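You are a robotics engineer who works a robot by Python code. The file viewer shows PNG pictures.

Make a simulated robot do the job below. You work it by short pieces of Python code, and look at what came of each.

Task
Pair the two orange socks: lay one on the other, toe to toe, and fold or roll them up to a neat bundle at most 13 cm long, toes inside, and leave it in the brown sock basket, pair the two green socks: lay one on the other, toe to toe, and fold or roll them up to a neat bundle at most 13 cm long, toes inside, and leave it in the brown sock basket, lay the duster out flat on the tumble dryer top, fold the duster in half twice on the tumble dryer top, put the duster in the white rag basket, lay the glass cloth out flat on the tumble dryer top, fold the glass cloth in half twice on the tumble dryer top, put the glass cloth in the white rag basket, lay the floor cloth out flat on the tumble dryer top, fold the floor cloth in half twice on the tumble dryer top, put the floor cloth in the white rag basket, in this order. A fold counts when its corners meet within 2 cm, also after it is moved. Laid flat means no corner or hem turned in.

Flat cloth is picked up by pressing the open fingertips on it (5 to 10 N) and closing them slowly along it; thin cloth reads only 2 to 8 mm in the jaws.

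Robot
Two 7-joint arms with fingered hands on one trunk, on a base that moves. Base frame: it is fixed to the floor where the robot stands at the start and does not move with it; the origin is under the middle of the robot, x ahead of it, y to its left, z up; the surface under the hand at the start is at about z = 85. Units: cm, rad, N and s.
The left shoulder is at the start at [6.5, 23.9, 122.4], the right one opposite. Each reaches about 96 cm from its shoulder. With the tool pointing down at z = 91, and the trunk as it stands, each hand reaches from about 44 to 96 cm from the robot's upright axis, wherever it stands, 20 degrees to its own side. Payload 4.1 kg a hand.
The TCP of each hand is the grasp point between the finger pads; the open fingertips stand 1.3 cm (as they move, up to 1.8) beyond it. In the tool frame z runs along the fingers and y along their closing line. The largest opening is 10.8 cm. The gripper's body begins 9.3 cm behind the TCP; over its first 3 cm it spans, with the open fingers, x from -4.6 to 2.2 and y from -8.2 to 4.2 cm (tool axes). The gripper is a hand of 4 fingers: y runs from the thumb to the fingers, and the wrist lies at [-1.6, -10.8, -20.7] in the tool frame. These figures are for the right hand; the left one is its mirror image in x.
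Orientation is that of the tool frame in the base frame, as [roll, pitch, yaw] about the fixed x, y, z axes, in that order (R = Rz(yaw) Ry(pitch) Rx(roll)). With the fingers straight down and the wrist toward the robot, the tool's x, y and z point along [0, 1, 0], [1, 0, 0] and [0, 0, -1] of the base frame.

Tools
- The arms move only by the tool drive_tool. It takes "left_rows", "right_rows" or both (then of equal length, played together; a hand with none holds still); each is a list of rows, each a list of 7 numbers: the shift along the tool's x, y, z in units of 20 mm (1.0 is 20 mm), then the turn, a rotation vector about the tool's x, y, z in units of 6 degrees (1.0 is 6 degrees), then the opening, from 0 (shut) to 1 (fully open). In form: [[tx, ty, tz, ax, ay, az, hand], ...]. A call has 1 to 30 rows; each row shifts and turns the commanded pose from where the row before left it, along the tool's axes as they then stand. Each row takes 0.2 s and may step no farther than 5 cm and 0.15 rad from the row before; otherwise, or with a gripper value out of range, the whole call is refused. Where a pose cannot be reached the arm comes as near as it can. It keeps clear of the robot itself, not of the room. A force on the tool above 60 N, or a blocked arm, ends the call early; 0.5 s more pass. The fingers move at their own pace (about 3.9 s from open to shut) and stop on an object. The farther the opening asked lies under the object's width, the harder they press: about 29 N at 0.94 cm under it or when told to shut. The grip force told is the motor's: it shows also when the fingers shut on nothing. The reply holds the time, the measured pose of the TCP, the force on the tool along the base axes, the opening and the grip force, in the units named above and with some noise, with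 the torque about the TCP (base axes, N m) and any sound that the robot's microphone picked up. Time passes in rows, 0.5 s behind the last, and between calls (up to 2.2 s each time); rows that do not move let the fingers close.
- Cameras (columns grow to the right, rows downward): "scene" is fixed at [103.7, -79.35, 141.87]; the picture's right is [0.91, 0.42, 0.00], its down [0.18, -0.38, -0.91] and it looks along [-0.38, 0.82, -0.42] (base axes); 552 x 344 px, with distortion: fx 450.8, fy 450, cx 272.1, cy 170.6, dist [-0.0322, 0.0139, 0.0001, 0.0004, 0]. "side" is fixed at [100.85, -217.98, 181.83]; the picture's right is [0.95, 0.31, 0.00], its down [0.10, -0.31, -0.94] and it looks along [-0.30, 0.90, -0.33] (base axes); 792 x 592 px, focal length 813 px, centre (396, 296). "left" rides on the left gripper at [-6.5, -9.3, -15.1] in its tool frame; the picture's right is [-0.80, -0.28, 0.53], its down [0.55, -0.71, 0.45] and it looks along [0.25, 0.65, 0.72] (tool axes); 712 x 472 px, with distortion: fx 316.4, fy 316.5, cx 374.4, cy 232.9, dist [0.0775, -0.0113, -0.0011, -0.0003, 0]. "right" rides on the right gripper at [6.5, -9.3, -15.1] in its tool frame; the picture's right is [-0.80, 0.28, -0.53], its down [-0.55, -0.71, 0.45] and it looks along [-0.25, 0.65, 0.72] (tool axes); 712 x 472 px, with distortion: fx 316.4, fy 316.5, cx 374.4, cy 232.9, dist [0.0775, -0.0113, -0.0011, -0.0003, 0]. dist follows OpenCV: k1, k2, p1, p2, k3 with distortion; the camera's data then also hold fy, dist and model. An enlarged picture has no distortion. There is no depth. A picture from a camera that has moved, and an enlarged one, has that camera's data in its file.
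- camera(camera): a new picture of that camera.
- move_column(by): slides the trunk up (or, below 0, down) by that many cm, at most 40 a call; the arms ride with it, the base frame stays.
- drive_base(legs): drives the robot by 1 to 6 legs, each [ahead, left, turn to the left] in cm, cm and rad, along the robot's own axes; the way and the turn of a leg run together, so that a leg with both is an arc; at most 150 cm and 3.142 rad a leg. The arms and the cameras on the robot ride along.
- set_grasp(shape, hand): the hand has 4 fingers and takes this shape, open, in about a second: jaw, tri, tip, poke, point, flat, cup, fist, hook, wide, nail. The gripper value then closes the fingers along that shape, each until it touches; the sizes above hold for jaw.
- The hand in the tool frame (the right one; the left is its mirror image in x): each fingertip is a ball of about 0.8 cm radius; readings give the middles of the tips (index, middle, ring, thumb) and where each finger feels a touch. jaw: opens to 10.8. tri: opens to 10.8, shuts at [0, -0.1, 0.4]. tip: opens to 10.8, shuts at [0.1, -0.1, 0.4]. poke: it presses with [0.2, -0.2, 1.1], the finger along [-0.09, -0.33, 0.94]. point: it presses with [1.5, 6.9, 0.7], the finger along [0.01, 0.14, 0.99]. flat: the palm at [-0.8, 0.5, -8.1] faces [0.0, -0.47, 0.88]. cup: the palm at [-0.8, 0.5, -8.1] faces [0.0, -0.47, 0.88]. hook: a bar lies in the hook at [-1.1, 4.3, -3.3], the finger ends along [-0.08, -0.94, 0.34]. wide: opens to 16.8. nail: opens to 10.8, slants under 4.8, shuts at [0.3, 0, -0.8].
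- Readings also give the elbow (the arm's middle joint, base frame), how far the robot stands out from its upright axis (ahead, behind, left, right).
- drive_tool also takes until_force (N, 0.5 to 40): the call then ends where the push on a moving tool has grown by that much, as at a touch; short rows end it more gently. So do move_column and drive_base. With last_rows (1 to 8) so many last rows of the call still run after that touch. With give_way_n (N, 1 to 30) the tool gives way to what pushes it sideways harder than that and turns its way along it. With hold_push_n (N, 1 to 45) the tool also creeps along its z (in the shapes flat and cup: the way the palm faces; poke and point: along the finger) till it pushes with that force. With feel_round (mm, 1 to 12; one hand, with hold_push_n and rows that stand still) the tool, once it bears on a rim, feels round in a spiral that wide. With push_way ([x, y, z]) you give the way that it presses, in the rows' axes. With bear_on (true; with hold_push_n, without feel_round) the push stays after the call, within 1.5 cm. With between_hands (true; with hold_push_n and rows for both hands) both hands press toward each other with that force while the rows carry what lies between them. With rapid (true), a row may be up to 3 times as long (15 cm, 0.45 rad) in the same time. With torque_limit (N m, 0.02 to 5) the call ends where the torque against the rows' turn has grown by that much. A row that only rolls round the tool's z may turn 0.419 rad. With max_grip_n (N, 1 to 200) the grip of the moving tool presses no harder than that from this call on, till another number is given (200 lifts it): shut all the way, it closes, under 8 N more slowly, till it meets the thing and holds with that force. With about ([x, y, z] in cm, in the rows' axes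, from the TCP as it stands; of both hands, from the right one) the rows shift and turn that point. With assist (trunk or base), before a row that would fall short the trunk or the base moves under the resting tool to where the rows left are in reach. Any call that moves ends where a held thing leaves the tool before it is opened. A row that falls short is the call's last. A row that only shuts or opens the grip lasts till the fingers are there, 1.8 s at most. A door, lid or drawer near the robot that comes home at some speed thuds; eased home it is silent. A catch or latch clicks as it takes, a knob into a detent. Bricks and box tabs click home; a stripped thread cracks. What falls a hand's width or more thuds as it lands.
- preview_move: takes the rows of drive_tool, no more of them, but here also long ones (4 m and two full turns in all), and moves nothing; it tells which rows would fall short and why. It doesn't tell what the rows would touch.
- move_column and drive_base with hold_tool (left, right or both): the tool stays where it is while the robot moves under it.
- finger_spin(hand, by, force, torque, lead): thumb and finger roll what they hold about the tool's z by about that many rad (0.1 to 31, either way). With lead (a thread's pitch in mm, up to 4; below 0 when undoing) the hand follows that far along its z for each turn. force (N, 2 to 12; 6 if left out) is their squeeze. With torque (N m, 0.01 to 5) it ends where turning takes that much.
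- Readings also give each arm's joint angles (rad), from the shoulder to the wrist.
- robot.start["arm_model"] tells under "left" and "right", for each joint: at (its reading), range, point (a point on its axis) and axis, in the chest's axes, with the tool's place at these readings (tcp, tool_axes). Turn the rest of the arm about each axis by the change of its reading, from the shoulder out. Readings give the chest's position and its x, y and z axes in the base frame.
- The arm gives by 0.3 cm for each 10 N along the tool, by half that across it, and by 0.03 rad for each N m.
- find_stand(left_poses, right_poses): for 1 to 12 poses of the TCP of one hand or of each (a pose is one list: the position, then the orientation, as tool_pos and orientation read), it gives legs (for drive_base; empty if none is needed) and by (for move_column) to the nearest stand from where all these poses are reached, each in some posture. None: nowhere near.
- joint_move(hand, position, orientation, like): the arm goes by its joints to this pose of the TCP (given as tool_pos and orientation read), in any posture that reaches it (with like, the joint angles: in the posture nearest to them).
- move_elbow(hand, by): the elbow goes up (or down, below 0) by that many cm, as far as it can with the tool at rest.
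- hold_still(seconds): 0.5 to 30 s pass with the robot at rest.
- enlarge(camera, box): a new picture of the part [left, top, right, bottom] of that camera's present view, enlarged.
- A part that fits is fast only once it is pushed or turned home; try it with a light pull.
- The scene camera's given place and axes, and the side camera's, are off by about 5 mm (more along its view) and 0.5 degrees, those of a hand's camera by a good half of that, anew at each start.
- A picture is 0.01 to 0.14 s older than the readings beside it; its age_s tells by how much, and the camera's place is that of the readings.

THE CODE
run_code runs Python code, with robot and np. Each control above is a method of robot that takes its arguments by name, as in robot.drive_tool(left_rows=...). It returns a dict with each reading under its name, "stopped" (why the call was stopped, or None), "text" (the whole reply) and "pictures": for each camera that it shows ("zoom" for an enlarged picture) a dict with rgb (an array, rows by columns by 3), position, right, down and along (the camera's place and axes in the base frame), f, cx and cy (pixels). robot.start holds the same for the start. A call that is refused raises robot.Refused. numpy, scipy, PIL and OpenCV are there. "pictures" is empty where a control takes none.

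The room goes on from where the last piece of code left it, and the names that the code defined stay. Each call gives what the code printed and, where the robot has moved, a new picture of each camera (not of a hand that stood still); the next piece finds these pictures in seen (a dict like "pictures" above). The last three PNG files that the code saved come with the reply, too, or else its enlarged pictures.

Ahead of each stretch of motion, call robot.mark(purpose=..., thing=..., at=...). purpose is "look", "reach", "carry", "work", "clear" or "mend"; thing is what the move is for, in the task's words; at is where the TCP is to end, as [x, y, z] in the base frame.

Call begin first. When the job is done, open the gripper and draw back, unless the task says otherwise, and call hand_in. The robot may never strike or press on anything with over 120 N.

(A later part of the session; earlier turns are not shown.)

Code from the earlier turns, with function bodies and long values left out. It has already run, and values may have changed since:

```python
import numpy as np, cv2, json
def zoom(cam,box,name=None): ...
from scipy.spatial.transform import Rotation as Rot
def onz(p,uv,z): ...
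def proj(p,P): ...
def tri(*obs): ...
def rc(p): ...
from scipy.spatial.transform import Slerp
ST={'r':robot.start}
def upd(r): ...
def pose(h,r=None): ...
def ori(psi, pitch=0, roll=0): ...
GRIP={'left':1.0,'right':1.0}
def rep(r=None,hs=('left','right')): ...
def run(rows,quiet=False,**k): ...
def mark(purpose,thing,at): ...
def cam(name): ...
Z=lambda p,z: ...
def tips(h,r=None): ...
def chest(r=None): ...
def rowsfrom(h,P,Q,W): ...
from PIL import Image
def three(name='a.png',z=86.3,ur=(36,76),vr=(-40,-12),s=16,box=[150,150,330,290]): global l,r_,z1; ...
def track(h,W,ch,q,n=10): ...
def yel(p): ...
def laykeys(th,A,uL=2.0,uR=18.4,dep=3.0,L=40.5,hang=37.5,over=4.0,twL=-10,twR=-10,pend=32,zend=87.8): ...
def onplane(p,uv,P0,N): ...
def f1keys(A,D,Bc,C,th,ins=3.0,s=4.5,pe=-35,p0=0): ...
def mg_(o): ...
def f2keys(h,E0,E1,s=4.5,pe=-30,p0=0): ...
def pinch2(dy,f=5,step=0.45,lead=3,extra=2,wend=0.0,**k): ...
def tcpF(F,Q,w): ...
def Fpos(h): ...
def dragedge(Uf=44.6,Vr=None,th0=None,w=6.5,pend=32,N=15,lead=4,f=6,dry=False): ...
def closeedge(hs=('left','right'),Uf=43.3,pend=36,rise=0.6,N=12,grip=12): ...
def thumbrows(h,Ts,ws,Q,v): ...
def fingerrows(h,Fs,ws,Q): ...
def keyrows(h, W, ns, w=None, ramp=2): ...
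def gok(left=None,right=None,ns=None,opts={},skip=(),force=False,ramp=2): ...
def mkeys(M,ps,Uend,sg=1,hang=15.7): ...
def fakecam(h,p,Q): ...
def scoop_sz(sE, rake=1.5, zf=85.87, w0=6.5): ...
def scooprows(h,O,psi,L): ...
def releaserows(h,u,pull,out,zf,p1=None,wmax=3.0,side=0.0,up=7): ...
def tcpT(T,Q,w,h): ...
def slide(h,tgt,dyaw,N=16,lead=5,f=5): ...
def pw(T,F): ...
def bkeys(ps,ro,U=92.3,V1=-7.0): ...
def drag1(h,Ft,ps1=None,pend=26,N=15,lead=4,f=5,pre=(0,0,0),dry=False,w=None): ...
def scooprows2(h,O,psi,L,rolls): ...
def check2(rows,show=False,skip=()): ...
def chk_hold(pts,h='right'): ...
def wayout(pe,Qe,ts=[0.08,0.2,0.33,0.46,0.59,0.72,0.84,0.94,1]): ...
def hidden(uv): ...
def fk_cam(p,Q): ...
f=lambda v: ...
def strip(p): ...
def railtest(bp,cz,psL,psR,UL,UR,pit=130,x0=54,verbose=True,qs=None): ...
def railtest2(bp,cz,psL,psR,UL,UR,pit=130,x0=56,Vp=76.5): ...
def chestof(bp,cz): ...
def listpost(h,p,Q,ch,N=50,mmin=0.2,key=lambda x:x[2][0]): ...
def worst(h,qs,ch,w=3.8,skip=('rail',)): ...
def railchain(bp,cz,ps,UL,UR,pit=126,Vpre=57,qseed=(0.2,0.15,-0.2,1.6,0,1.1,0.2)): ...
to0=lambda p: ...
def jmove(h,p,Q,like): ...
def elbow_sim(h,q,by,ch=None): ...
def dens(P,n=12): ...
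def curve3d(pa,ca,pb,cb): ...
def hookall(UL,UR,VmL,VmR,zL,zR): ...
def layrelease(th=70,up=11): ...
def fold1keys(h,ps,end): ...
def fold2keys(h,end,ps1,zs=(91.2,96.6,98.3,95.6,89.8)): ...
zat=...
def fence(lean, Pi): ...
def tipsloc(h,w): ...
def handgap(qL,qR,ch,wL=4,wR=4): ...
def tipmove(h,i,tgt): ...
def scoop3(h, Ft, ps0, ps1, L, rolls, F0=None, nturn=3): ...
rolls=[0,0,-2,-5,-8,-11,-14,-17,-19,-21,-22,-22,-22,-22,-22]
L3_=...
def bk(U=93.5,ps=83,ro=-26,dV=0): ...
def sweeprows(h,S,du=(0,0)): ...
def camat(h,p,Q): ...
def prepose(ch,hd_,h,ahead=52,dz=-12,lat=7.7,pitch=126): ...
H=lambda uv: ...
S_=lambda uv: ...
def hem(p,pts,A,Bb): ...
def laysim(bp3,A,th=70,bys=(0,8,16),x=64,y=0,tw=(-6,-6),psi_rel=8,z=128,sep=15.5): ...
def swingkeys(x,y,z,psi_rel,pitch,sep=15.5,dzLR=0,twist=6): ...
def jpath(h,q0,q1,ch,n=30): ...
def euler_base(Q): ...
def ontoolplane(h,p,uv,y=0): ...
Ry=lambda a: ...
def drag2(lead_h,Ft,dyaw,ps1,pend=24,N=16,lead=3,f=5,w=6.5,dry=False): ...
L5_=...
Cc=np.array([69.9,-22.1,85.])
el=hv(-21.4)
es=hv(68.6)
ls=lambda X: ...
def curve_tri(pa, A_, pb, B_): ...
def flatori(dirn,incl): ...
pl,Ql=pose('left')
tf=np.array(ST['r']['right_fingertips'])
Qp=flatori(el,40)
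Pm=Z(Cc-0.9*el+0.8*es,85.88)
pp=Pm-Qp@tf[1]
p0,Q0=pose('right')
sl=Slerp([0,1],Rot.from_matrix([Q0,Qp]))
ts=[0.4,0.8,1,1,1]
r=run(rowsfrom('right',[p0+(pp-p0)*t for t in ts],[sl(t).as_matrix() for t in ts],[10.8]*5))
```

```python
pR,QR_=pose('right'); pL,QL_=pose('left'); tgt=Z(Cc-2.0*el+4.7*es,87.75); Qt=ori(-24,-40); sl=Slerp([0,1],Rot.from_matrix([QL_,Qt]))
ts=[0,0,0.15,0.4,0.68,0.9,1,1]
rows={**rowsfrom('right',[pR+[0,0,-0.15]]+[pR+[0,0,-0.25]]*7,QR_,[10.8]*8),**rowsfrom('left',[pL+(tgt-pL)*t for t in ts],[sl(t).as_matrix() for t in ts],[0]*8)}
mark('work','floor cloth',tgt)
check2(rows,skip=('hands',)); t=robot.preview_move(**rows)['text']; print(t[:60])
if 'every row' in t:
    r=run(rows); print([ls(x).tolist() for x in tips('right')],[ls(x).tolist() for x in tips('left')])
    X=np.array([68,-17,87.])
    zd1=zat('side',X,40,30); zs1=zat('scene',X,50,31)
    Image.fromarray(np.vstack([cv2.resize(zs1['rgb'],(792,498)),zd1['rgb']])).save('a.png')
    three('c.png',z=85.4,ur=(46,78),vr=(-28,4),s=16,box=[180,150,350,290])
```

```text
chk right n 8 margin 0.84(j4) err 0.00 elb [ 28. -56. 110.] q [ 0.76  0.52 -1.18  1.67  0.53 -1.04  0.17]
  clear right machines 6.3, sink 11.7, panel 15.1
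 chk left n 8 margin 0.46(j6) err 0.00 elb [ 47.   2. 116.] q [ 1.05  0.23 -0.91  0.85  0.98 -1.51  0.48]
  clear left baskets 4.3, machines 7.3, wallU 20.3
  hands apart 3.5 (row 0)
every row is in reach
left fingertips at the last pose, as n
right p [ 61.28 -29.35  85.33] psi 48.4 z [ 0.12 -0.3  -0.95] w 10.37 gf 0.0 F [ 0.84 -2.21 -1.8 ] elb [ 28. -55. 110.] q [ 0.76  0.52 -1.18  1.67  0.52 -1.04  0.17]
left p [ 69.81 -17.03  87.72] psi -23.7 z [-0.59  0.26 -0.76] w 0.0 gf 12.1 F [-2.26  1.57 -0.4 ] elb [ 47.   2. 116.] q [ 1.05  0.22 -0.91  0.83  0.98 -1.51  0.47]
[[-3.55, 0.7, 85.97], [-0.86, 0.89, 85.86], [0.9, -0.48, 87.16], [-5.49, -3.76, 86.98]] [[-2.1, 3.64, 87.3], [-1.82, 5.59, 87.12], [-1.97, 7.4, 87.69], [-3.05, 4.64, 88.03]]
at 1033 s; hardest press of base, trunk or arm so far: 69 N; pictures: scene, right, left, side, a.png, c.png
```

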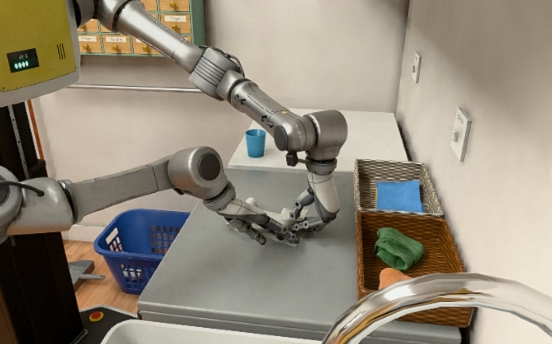

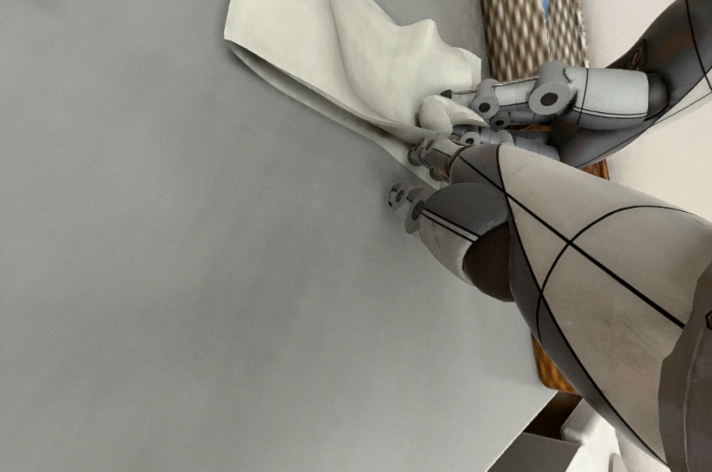

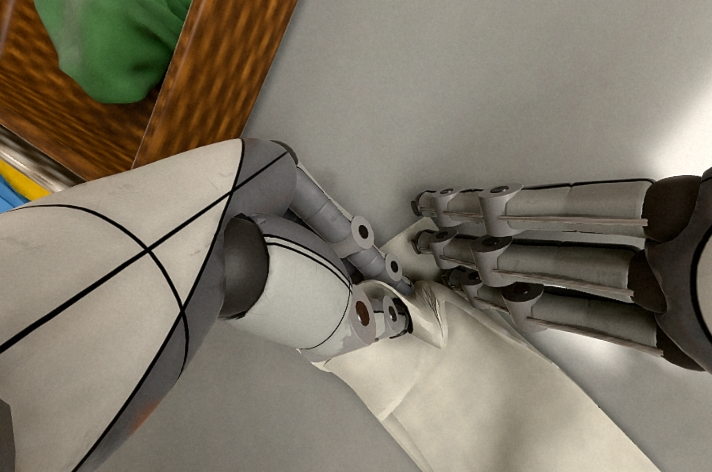

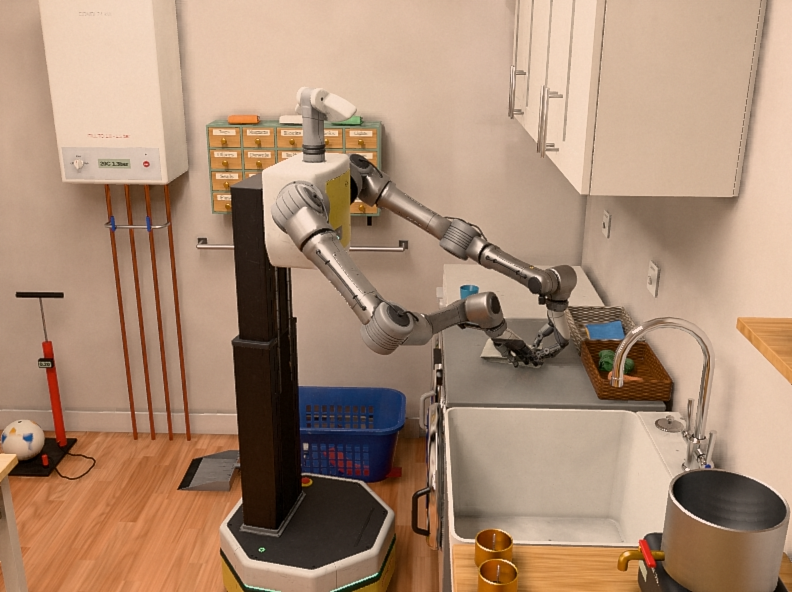

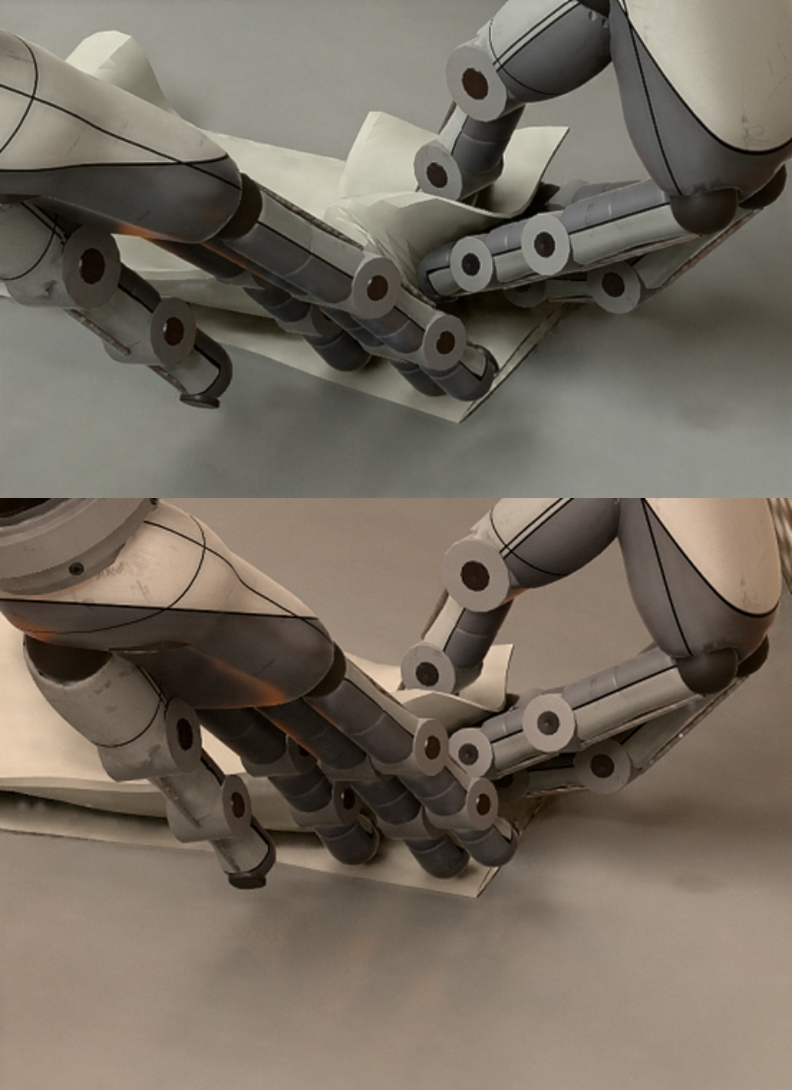

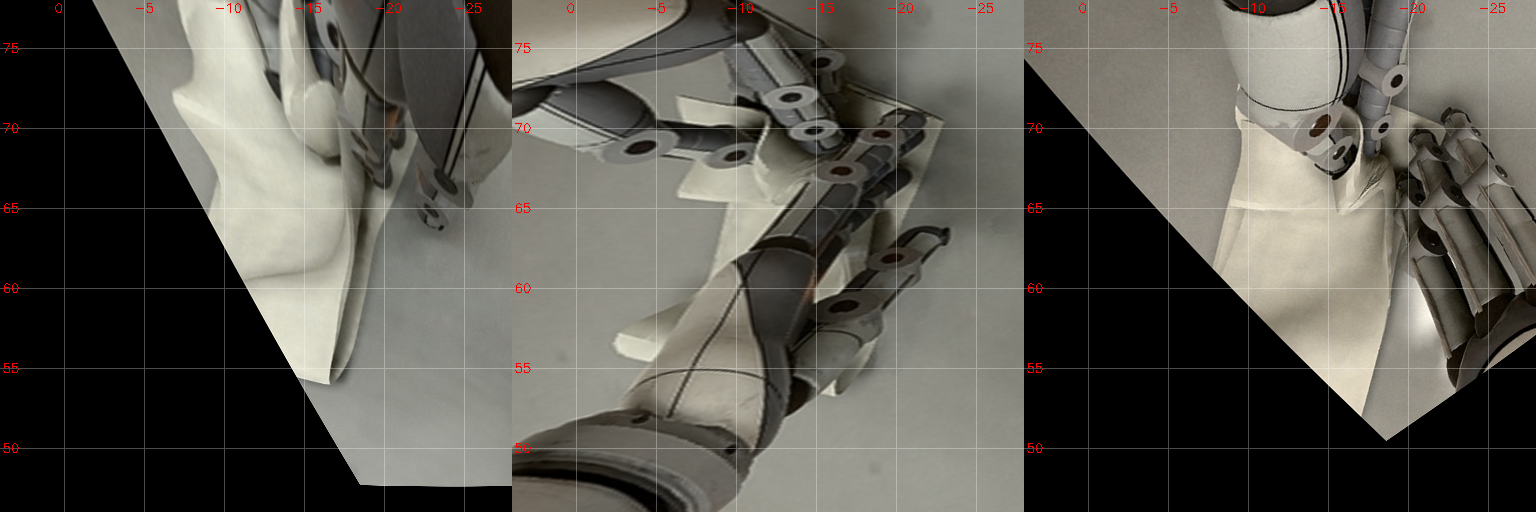

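```python
print(L3_,L5_,rolls)
rep()
r_=cam('right'); l=cam('left')
Image.fromarray(np.vstack([r_['rgb'],l['rgb']])).save('a.png')
z1=zat('scene',[64,-15,86],22,14); Image.fromarray(z1['rgb']).save('b.png')
```

```text
[(-2.0, 82.7, np.float64(26.23671219530728), np.float64(6.204005381853603)), (-1.5, 82.4, np.float64(30.311213226681602), np.float64(5.929276193632425)), (-1.0, 82.25, np.float64(35.53767779197438), np.float64(5.711976476986234)), (-0.6, 82.3, 43, 5.1), (-0.5, 82.8, 47, 4.55), (-0.35, 83.4, 50, 4.0), (-0.15, 84.0, 51, 3.45), (0.05, 84.5, 51, 2.9), (0.25, 85.0, 50, 2.35), (0.45, 85.4, 49, 1.8), (0.6, 85.7, 47, 1.2), (0.7, 85.9, 46, 0.6), (0.7, 86, 45, 0), (0.7, 86, 45, 0), (0.7, 86, 45, 0)] [(-1.9, 82.6, np.float64(26.098157604240637), np.float64(6.083384670833556)), (-1.2, 82.3, np.float64(31.167172646102262), np.float64(5.645860887430837)), (-0.55, 82.15, np.float64(37.1168606832702), np.float64(5.360064654872101)), (-0.1, 82.2, 43, 5.0), (0.1, 82.7, 47, 4.45), (0.25, 83.35, 50, 3.9), (0.35, 84.0, 51, 3.35), (0.5, 84.5, 51, 2.8), (0.7, 85.0, 50, 2.25), (0.85, 85.4, 48, 1.7), (1.0, 85.7, 46, 1.15), (1.1, 85.9, 44, 0.6), (1.1, 86, 42, 0), (1.1, 86, 42, 0), (1.1, 86, 42, 0)] [0, 0, -2, -5, -8, -11, -14, -17, -19, -21, -22, -22, -22, -22, -22]
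left p [ 69.81 -17.03  87.72] psi -23.7 z [-0.59  0.26 -0.76] w 0.0 gf 12.1 F [-2.26  1.57 -0.4 ] elb [ 47.   2. 116.] q [ 1.05  0.22 -0.91  0.83  0.98 -1.51  0.47]
right p [ 61.28 -29.35  85.33] psi 48.4 z [ 0.12 -0.3  -0.95] w 10.37 gf 0.0 F [ 0.84 -2.21 -1.8 ] elb [ 28. -55. 110.] q [ 0.76  0.52 -1.18  1.67  0.52 -1.04  0.17]
at 1033 s; hardest press of base, trunk or arm so far: 69 N; pictures: a.png, b.png
```

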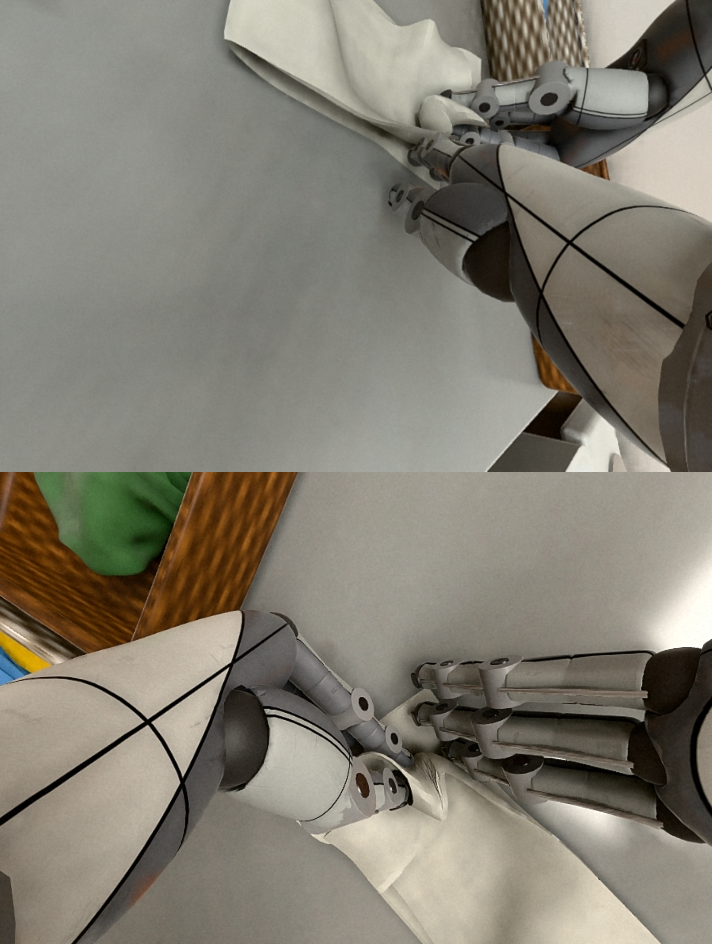

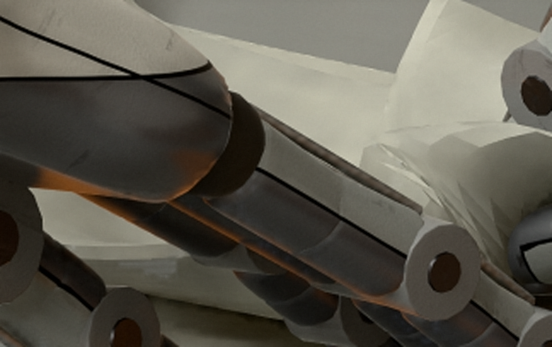

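```python
za=rc(zoom('right',[330,10,530,180])); zb=rc(zoom('left',[290,200,500,400])); zc=zat('scene',[66,-15,86],60,38); zd=zat('side',[66,-15,86],45,32)
Image.fromarray(za['rgb']).save('a.png'); Image.fromarray(zb['rgb']).save('b.png')
Image.fromarray(np.vstack([cv2.resize(zc['rgb'],(792,500)),cv2.resize(zd['rgb'],(792,560))])).save('c.png')
print(za['rgb'].shape,zb['rgb'].shape,zc['rgb'].shape,zd['rgb'].shape)
print(tips('left'),[ls(t) for t in tips('left')]); print(tips('right'))
```

```text
(475, 712, 3) (475, 712, 3) (347, 552, 3) (592, 792, 3)
[[ 69.27 -17.94  87.3 ]
 [ 70.25 -16.23  87.12]
 [ 70.77 -14.49  87.69]
 [ 68.76 -16.67  88.03]] [array([-2.1 ,  3.64, 87.3 ]), array([-1.82,  5.59, 87.12]), array([-1.97,  7.4 , 87.69]), array([-3.05,  4.64, 88.03])]
[[ 66.85 -20.15  85.97]
 [ 69.43 -20.96  85.86]
 [ 70.56 -22.87  87.16]
 [ 63.42 -23.6   86.98]]
at 1033 s; hardest press of base, trunk or arm so far: 69 N; pictures: a.png, b.png, c.png
```

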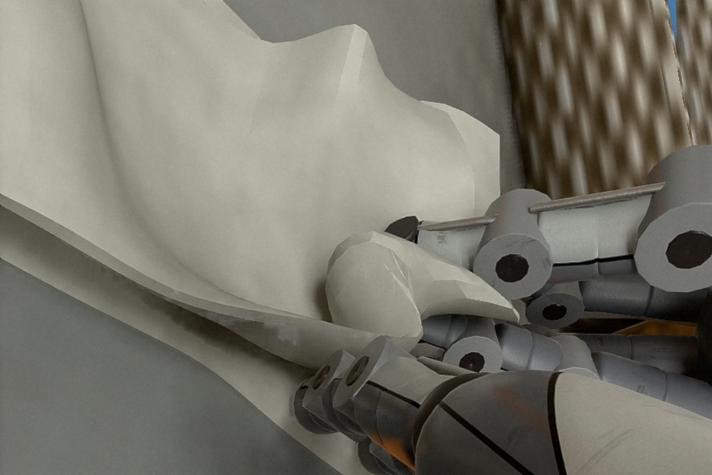

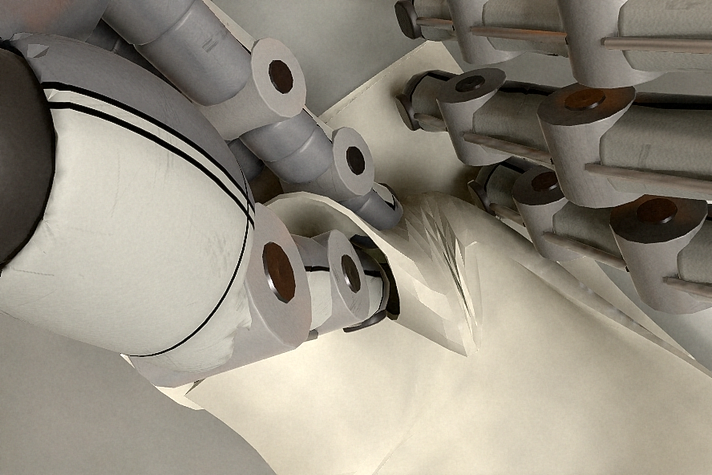

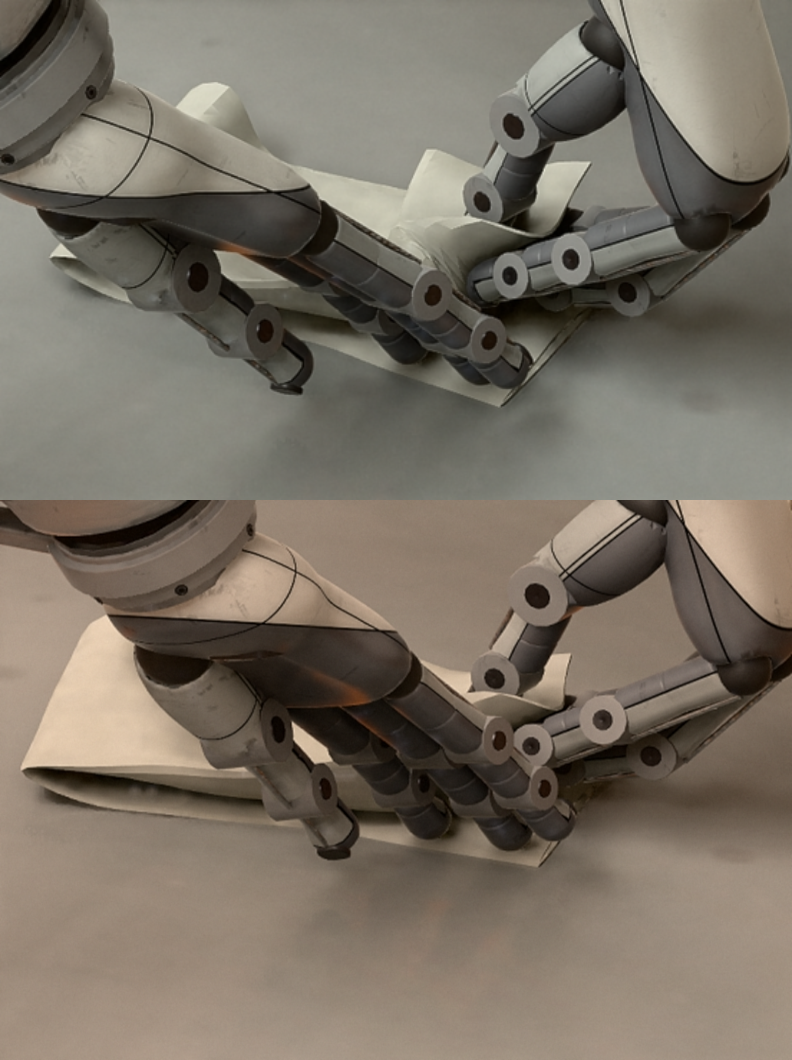

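```python
p,Q=pose('left'); F=p+0.8*Q[:,1]+0.4*Q[:,2]
ws=[0.0,1.3,1.5,1.7,1.7]
rows,P=fingerrows('left',[F]*len(ws),ws,Q)
print(check2(rows,skip=('hands',)))
mark('work','floor cloth',P[-1])
r=run(rows)
za=rc(zoom('right',[330,10,530,180])); zb=rc(zoom('left',[290,200,500,400])); zc=zat('scene',[66,-15,86],60,38); zd=zat('side',[66,-15,86],45,32)
Image.fromarray(za['rgb']).save('a.png'); Image.fromarray(zb['rgb']).save('b.png')
Image.fromarray(np.vstack([cv2.resize(zc['rgb'],(792,500)),cv2.resize(zd['rgb'],(792,560))])).save('c.png')
print([ls(t) for t in tips('left')])
```

```text
chk left n 5 margin 0.47(j6) err 0.00 elb [ 47.   3. 116.] q [ 1.03  0.25 -0.9   0.91  0.97 -1.54  0.5 ]
  clear left baskets 4.2, machines 7.2, wallU 20.2
  hands apart 5.1 (row 1)
True
left p [ 69.19 -16.73  88.29] psi -23.7 z [-0.59  0.26 -0.77] w 1.93 gf 9.4 F [-2.05  2.34 -1.7 ] elb [ 47.   3. 116.] q [ 1.03  0.25 -0.9   0.92  0.97 -1.54  0.51]
[array([-1.48,  3.78, 86.87]), array([-1.64,  5.68, 86.99]), array([-1.19,  7.41, 87.14]), array([-4.18,  4.77, 89.16])]
at 1035 s; hardest press of base, trunk or arm so far: 69 N; pictures: scene, right, left, side, a.png, b.png, c.png
```

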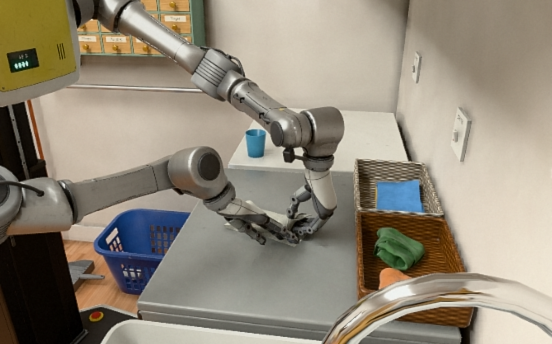

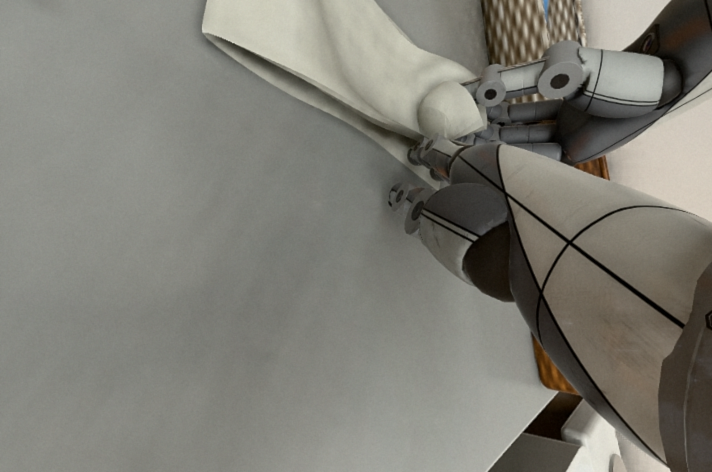

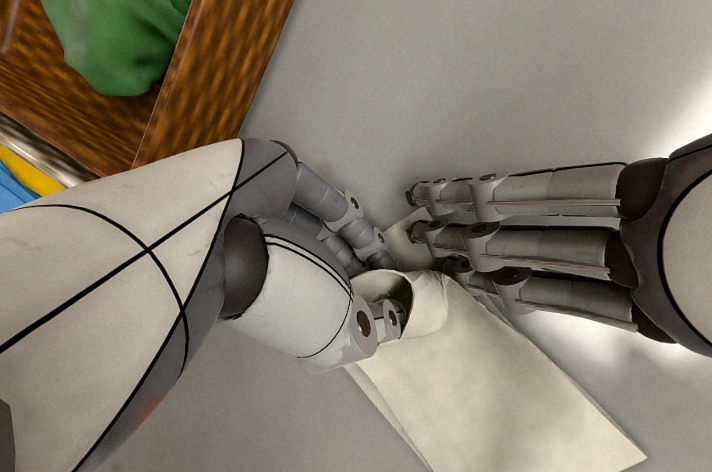

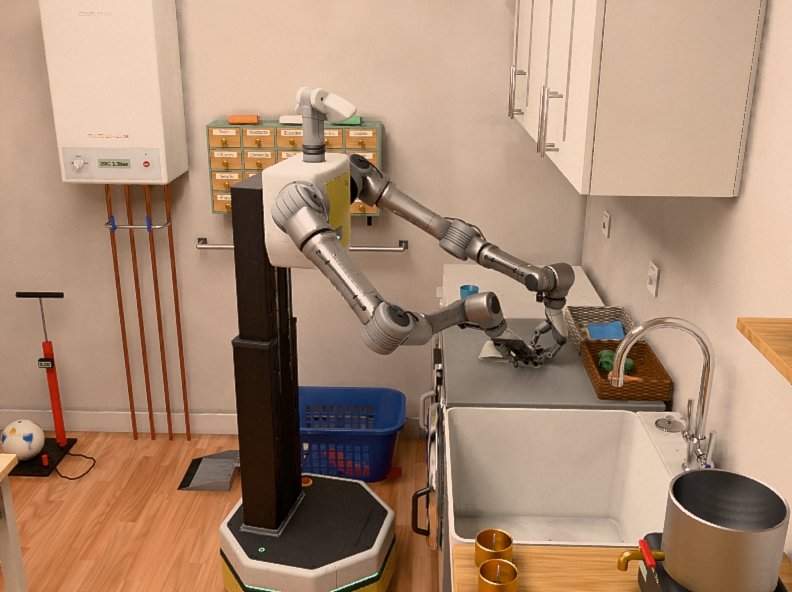

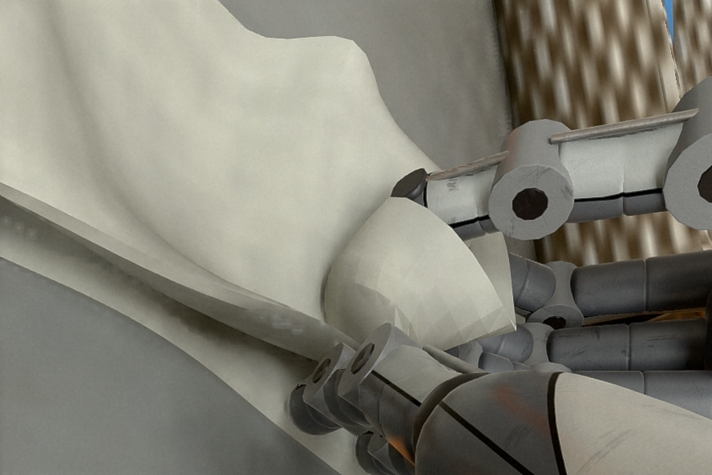

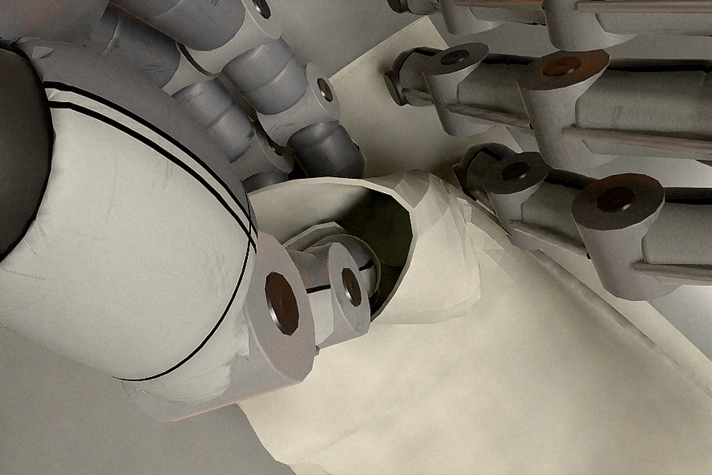

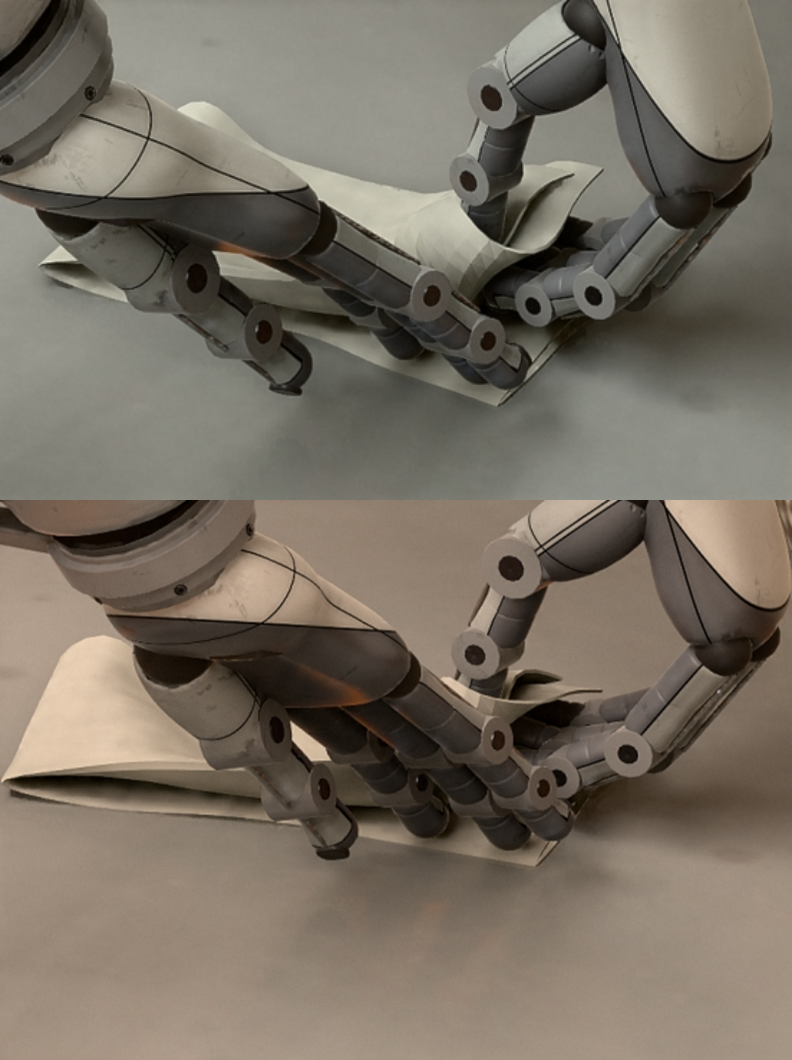

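```python
zc=zat('scene',[69,-15,88],30,19); zd=zat('side',[69,-15,88],22,16)
za=rc(zoom('right',[400,50,520,150])); zb=rc(zoom('left',[335,245,475,365]))
def lab(p,pts,sc=1):
    im=p['rgb'].copy()
    for n,X in pts.items():
        u,v=proj(p,[X])[0]; 
        if u>-1e3: cv2.circle(im,(int(u),int(v)),3,(255,0,0),-1); cv2.putText(im,n,(int(u)+4,int(v)-4),0,.45,(255,0,0),1)
    return im
T=tips('left'); TR=tips('right')
pts={'i':T[0],'m':T[1],'r':T[2],'t':T[3],'Cc':Z(Cc,85.2),'Cf':np.array([74.5,-12.5,85.3]),'Ri':TR[0],'Rm':TR[1]}
Image.fromarray(np.vstack([lab(za,pts),lab(zb,pts)])).save('a.png'); Image.fromarray(lab(zc,pts)).save('b.png'); Image.fromarray(lab(zd,pts)).save('c.png')
for p in (za,zb,zc,zd): print(p['position'],p['rgb'].shape)
```

```text
[ 48.48 -27.74  99.25] (475, 712, 3)
[ 68.91 -23.78 105.94] (475, 712, 3)
[  78.54 -104.31  141.87] (347, 552, 3)
[  38.52 -237.07  181.83] (592, 792, 3)
at 1036 s; hardest press of base, trunk or arm so far: 69 N; pictures: a.png, b.png, c.png
```

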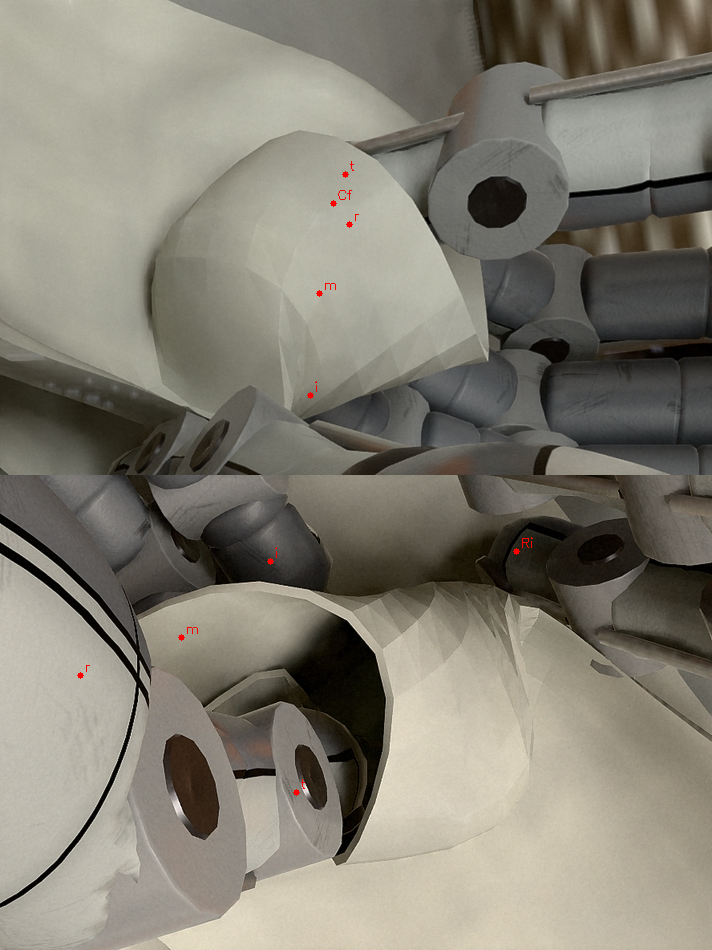

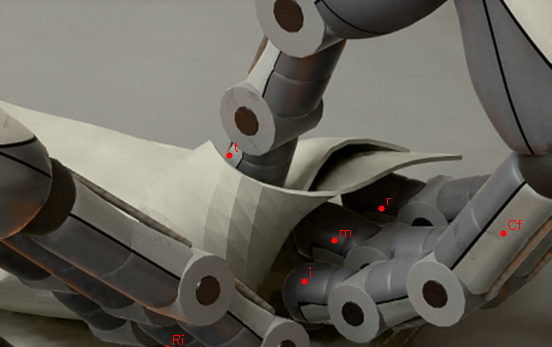

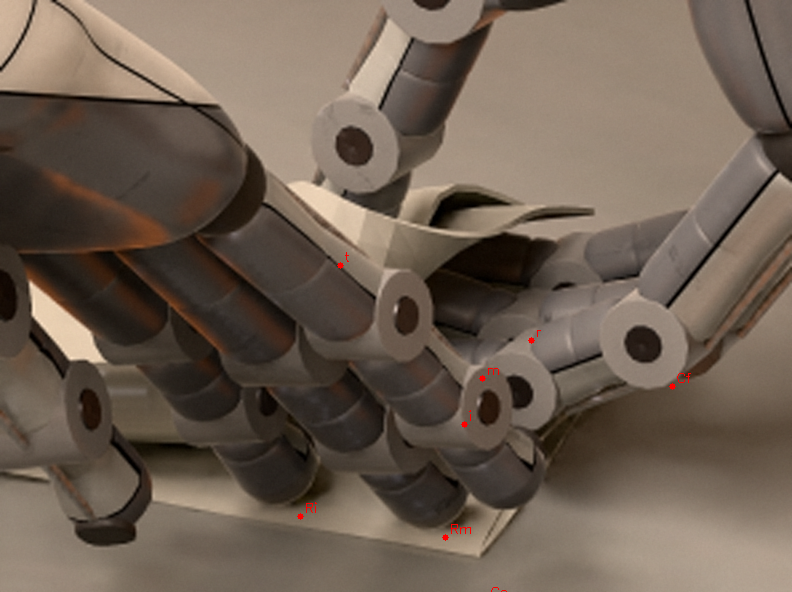

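```python
for n,a,b in [('under free',(462,157),(593,210)),('upper free',(411,151),(530,208)),('lower crease',None,(480,555))]:
    if a: X,e=tri((zc,a),(zd,b)); print(n,X,ls(X),e)
    else: print(n,ls(onz(zd,b,85.2)))
for z in (87,88,89,90): print(z,'ear corner',ls(onz(zb,(340,385),z)),'hem',ls(onz(zb,(385,210),z)),ls(onz(zb,(260,108),z)),'crease',ls(onz(zb,(525,130),z)),ls(onz(zb,(520,320),z)))
X,e=tri((za,(300,130)),(zb,(385,215))); print(ls(X),e)
X,e=tri((za,(488,358)),(zb,(190,118))); print(ls(X),e)
r_=cam('right'); l=cam('left')
X,e=tri((r_,(202,31)),(l,(647,460))); print('kink',X,ls(X),e)
print([ls(t) for t in tips('left')])
```

```text
under free [ 73.05 -13.71  88.79] [-0.12  8.96 88.79] [0.62, 0.62]
upper free [ 71.81 -13.99  88.96] [-1.18  8.25 88.96] [0.56, 0.56]
lower crease [-0.59  1.91 85.2 ]
87 ear corner [-5.93  5.71 87.  ] hem [-4.03  3.43 87.  ] [-1.65  4.08 87.  ] crease [-4.19  0.95 87.  ] [-6.53  2.74 87.  ]
88 ear corner [-5.63  5.31 88.  ] hem [-3.84  3.14 88.  ] [-1.58  3.76 88.  ] crease [-3.98  0.8  88.  ] [-6.2   2.49 88.  ]
89 ear corner [-5.33  4.91 89.  ] hem [-3.64  2.86 89.  ] [-1.51  3.45 89.  ] crease [-3.78  0.65 89.  ] [-5.87  2.24 89.  ]
90 ear corner [-5.04  4.5  90.  ] hem [-3.44  2.58 90.  ] [-1.44  3.13 90.  ] crease [-3.57  0.49 90.  ] [-5.55  2.   90.  ]
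[-4.57  3.81 88.83] [1.14, 1.14]
[-0.89  3.93 89.6 ] [0.25, 0.25]
kink [ 52.68 -17.28  86.45] [-17.79  -1.79  86.45] [0.22, 0.22]
[array([-1.48,  3.78, 86.87]), array([-1.64,  5.68, 86.99]), array([-1.19,  7.41, 87.14]), array([-4.18,  4.77, 89.16])]
at 1036 s; hardest press of base, trunk or arm so far: 69 N; pictures: none, as the robot has not moved
```

```python
LS=lambda l_,s_,z: Z(Cc+el*l_+es*s_,z)
p,Q=pose('right'); F0=Fpos('right'); print(ls(F0))
keys=[(-2.2,0.35,86.45),(-2.3,-1.6,87.7),(-4.5,-3.0,89.3)]
W=[(p+LS(*k)-F0,Q,10.8) for k in keys]
mark('clear','floor cloth',W[-1][0])
r=gok(right=W,ns=[2,2,2],skip=('hands',))
za=rc(zoom('left',[290,200,500,400])); zc=zat('scene',[66,-15,86],60,38)
Image.fromarray(za['rgb']).save('a.png'); Image.fromarray(zc['rgb']).save('b.png')
```

```text
[-2.32  0.8  85.89]
 chk right n 8 margin 0.64(j4) err 0.00 elb [ 26. -60. 111.] q [ 0.73  0.64 -1.15  1.87  0.53 -1.11  0.2 ]
  clear right machines 6.5, sink 9.5, panel 15.2
  hands apart 5.1 (row 0)
  step 1.4 cm 0.0 deg
right p [ 57.89 -32.14  88.69] psi 48.4 z [ 0.11 -0.31 -0.95] w 0.0 gf 0.0 F [ 3.61 -1.21 -3.9 ] elb [ 26. -60. 112.] q [ 0.74  0.64 -1.17  1.87  0.54 -1.11  0.21]
at 1038 s; hardest press of base, trunk or arm so far: 69 N; pictures: scene, right, left, side, a.png, b.png
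```

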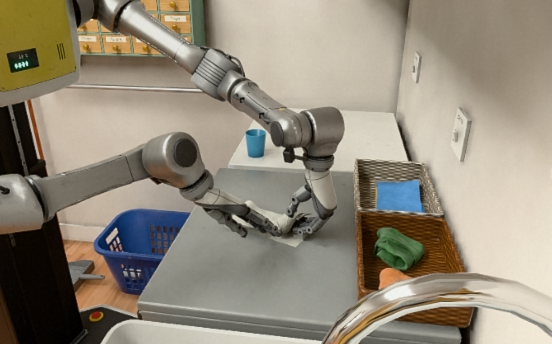

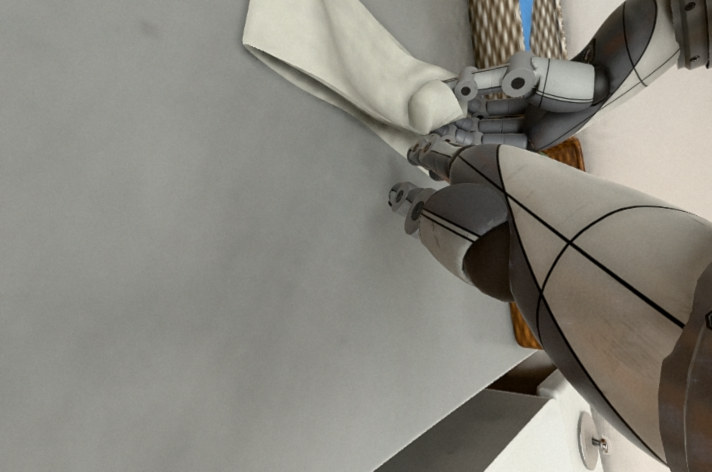

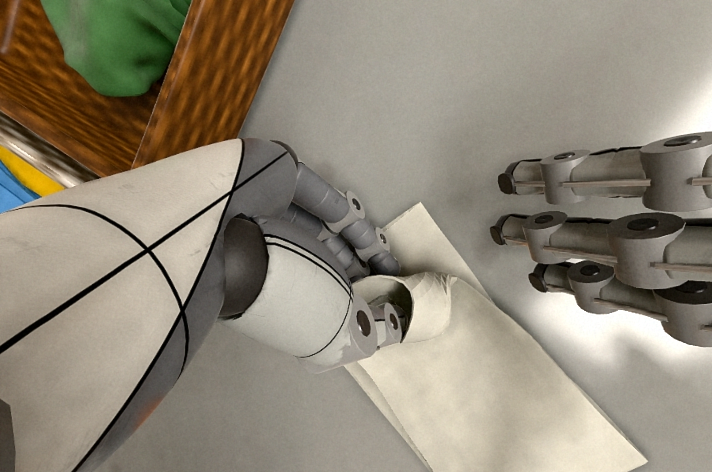

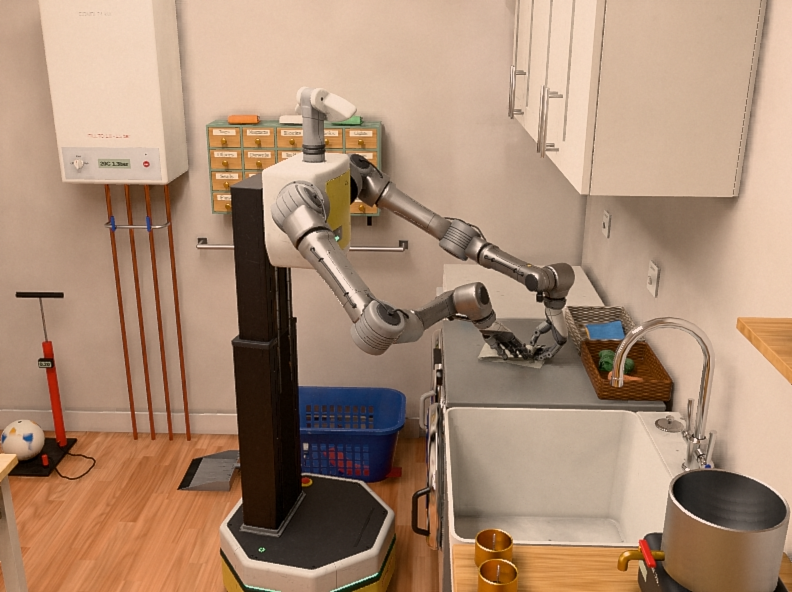

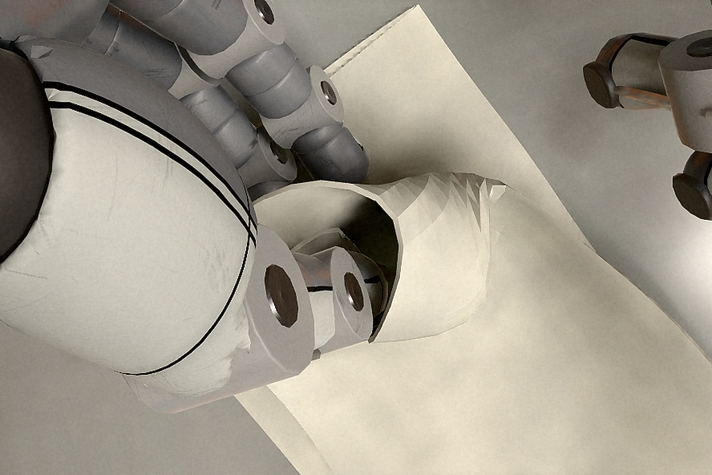

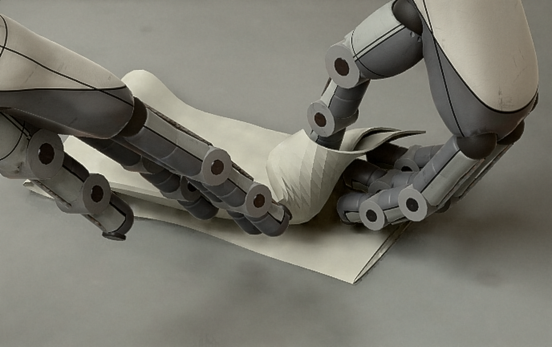

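```python
p,Q=pose('right'); F0=Fpos('right'); print(ls(F0),[ls(t) for t in tips('right')])
keys=[(-9.5,0.2,89.9),(-11.3,3.2,88.4),(-11.3,3.5,86.2)]
W=[(p+LS(*k)-F0,Q,10.8) for k in keys]
mark('reach','floor cloth',W[-1][0])
r=gok(right=W,ns=[3,3,3],skip=('hands',))
r=upd(robot.hold_still(seconds=0.5)); rep(r,['right']); print([ls(t) for t in tips('right')], r.get('right_touch'), [k for k in r if 'touch' in k or 'finger' in k])
za=rc(zoom('left',[290,200,500,400])); zc=zat('scene',[66,-15,86],60,38)
Image.fromarray(za['rgb']).save('a.png'); Image.fromarray(zc['rgb']).save('b.png')
```

```text
[-4.38 -3.06 89.09] [array([-5.71, -3.07, 89.08]), array([-3.05, -3.05, 89.11]), array([-1.24, -4.3 , 90.42]), array([-7.63, -7.59, 90.29])]
 chk right n 11 margin 0.55(j4) err 0.00 elb [ 26. -54. 107.] q [ 0.69  0.48 -1.26  1.87  0.36 -1.21  0.34]
  clear right machines 7.0, sink 10.1, panel 12.4
  hands apart 6.5 (row 10)
  step 2.1 cm 0.0 deg
right p [ 53.78 -23.44  85.79] psi 48.4 z [ 0.11 -0.31 -0.95] w 0.0 gf 0.0 F [ 0.75 -1.04 -2.2 ] elb [ 26. -54. 107.] q [ 0.69  0.47 -1.25  1.86  0.36 -1.21  0.33]
right p [ 53.78 -23.44  85.8 ] psi 48.4 z [ 0.11 -0.31 -0.95] w 0.0 gf 0.0 F [ 0.87 -0.97 -2.3 ] elb [ 26. -54. 107.] q [ 0.69  0.47 -1.25  1.86  0.36 -1.21  0.33]
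[array([-12.72,   3.53,  86.19]), array([-10.05,   3.55,  86.22]), array([-8.25,  2.31, 87.53]), array([-14.63,  -0.98,  87.4 ])] None ['left_fingertips', 'right_fingertips']
at 1041 s; hardest press of base, trunk or arm so far: 69 N; pictures: scene, right, side, a.png, b.png
```

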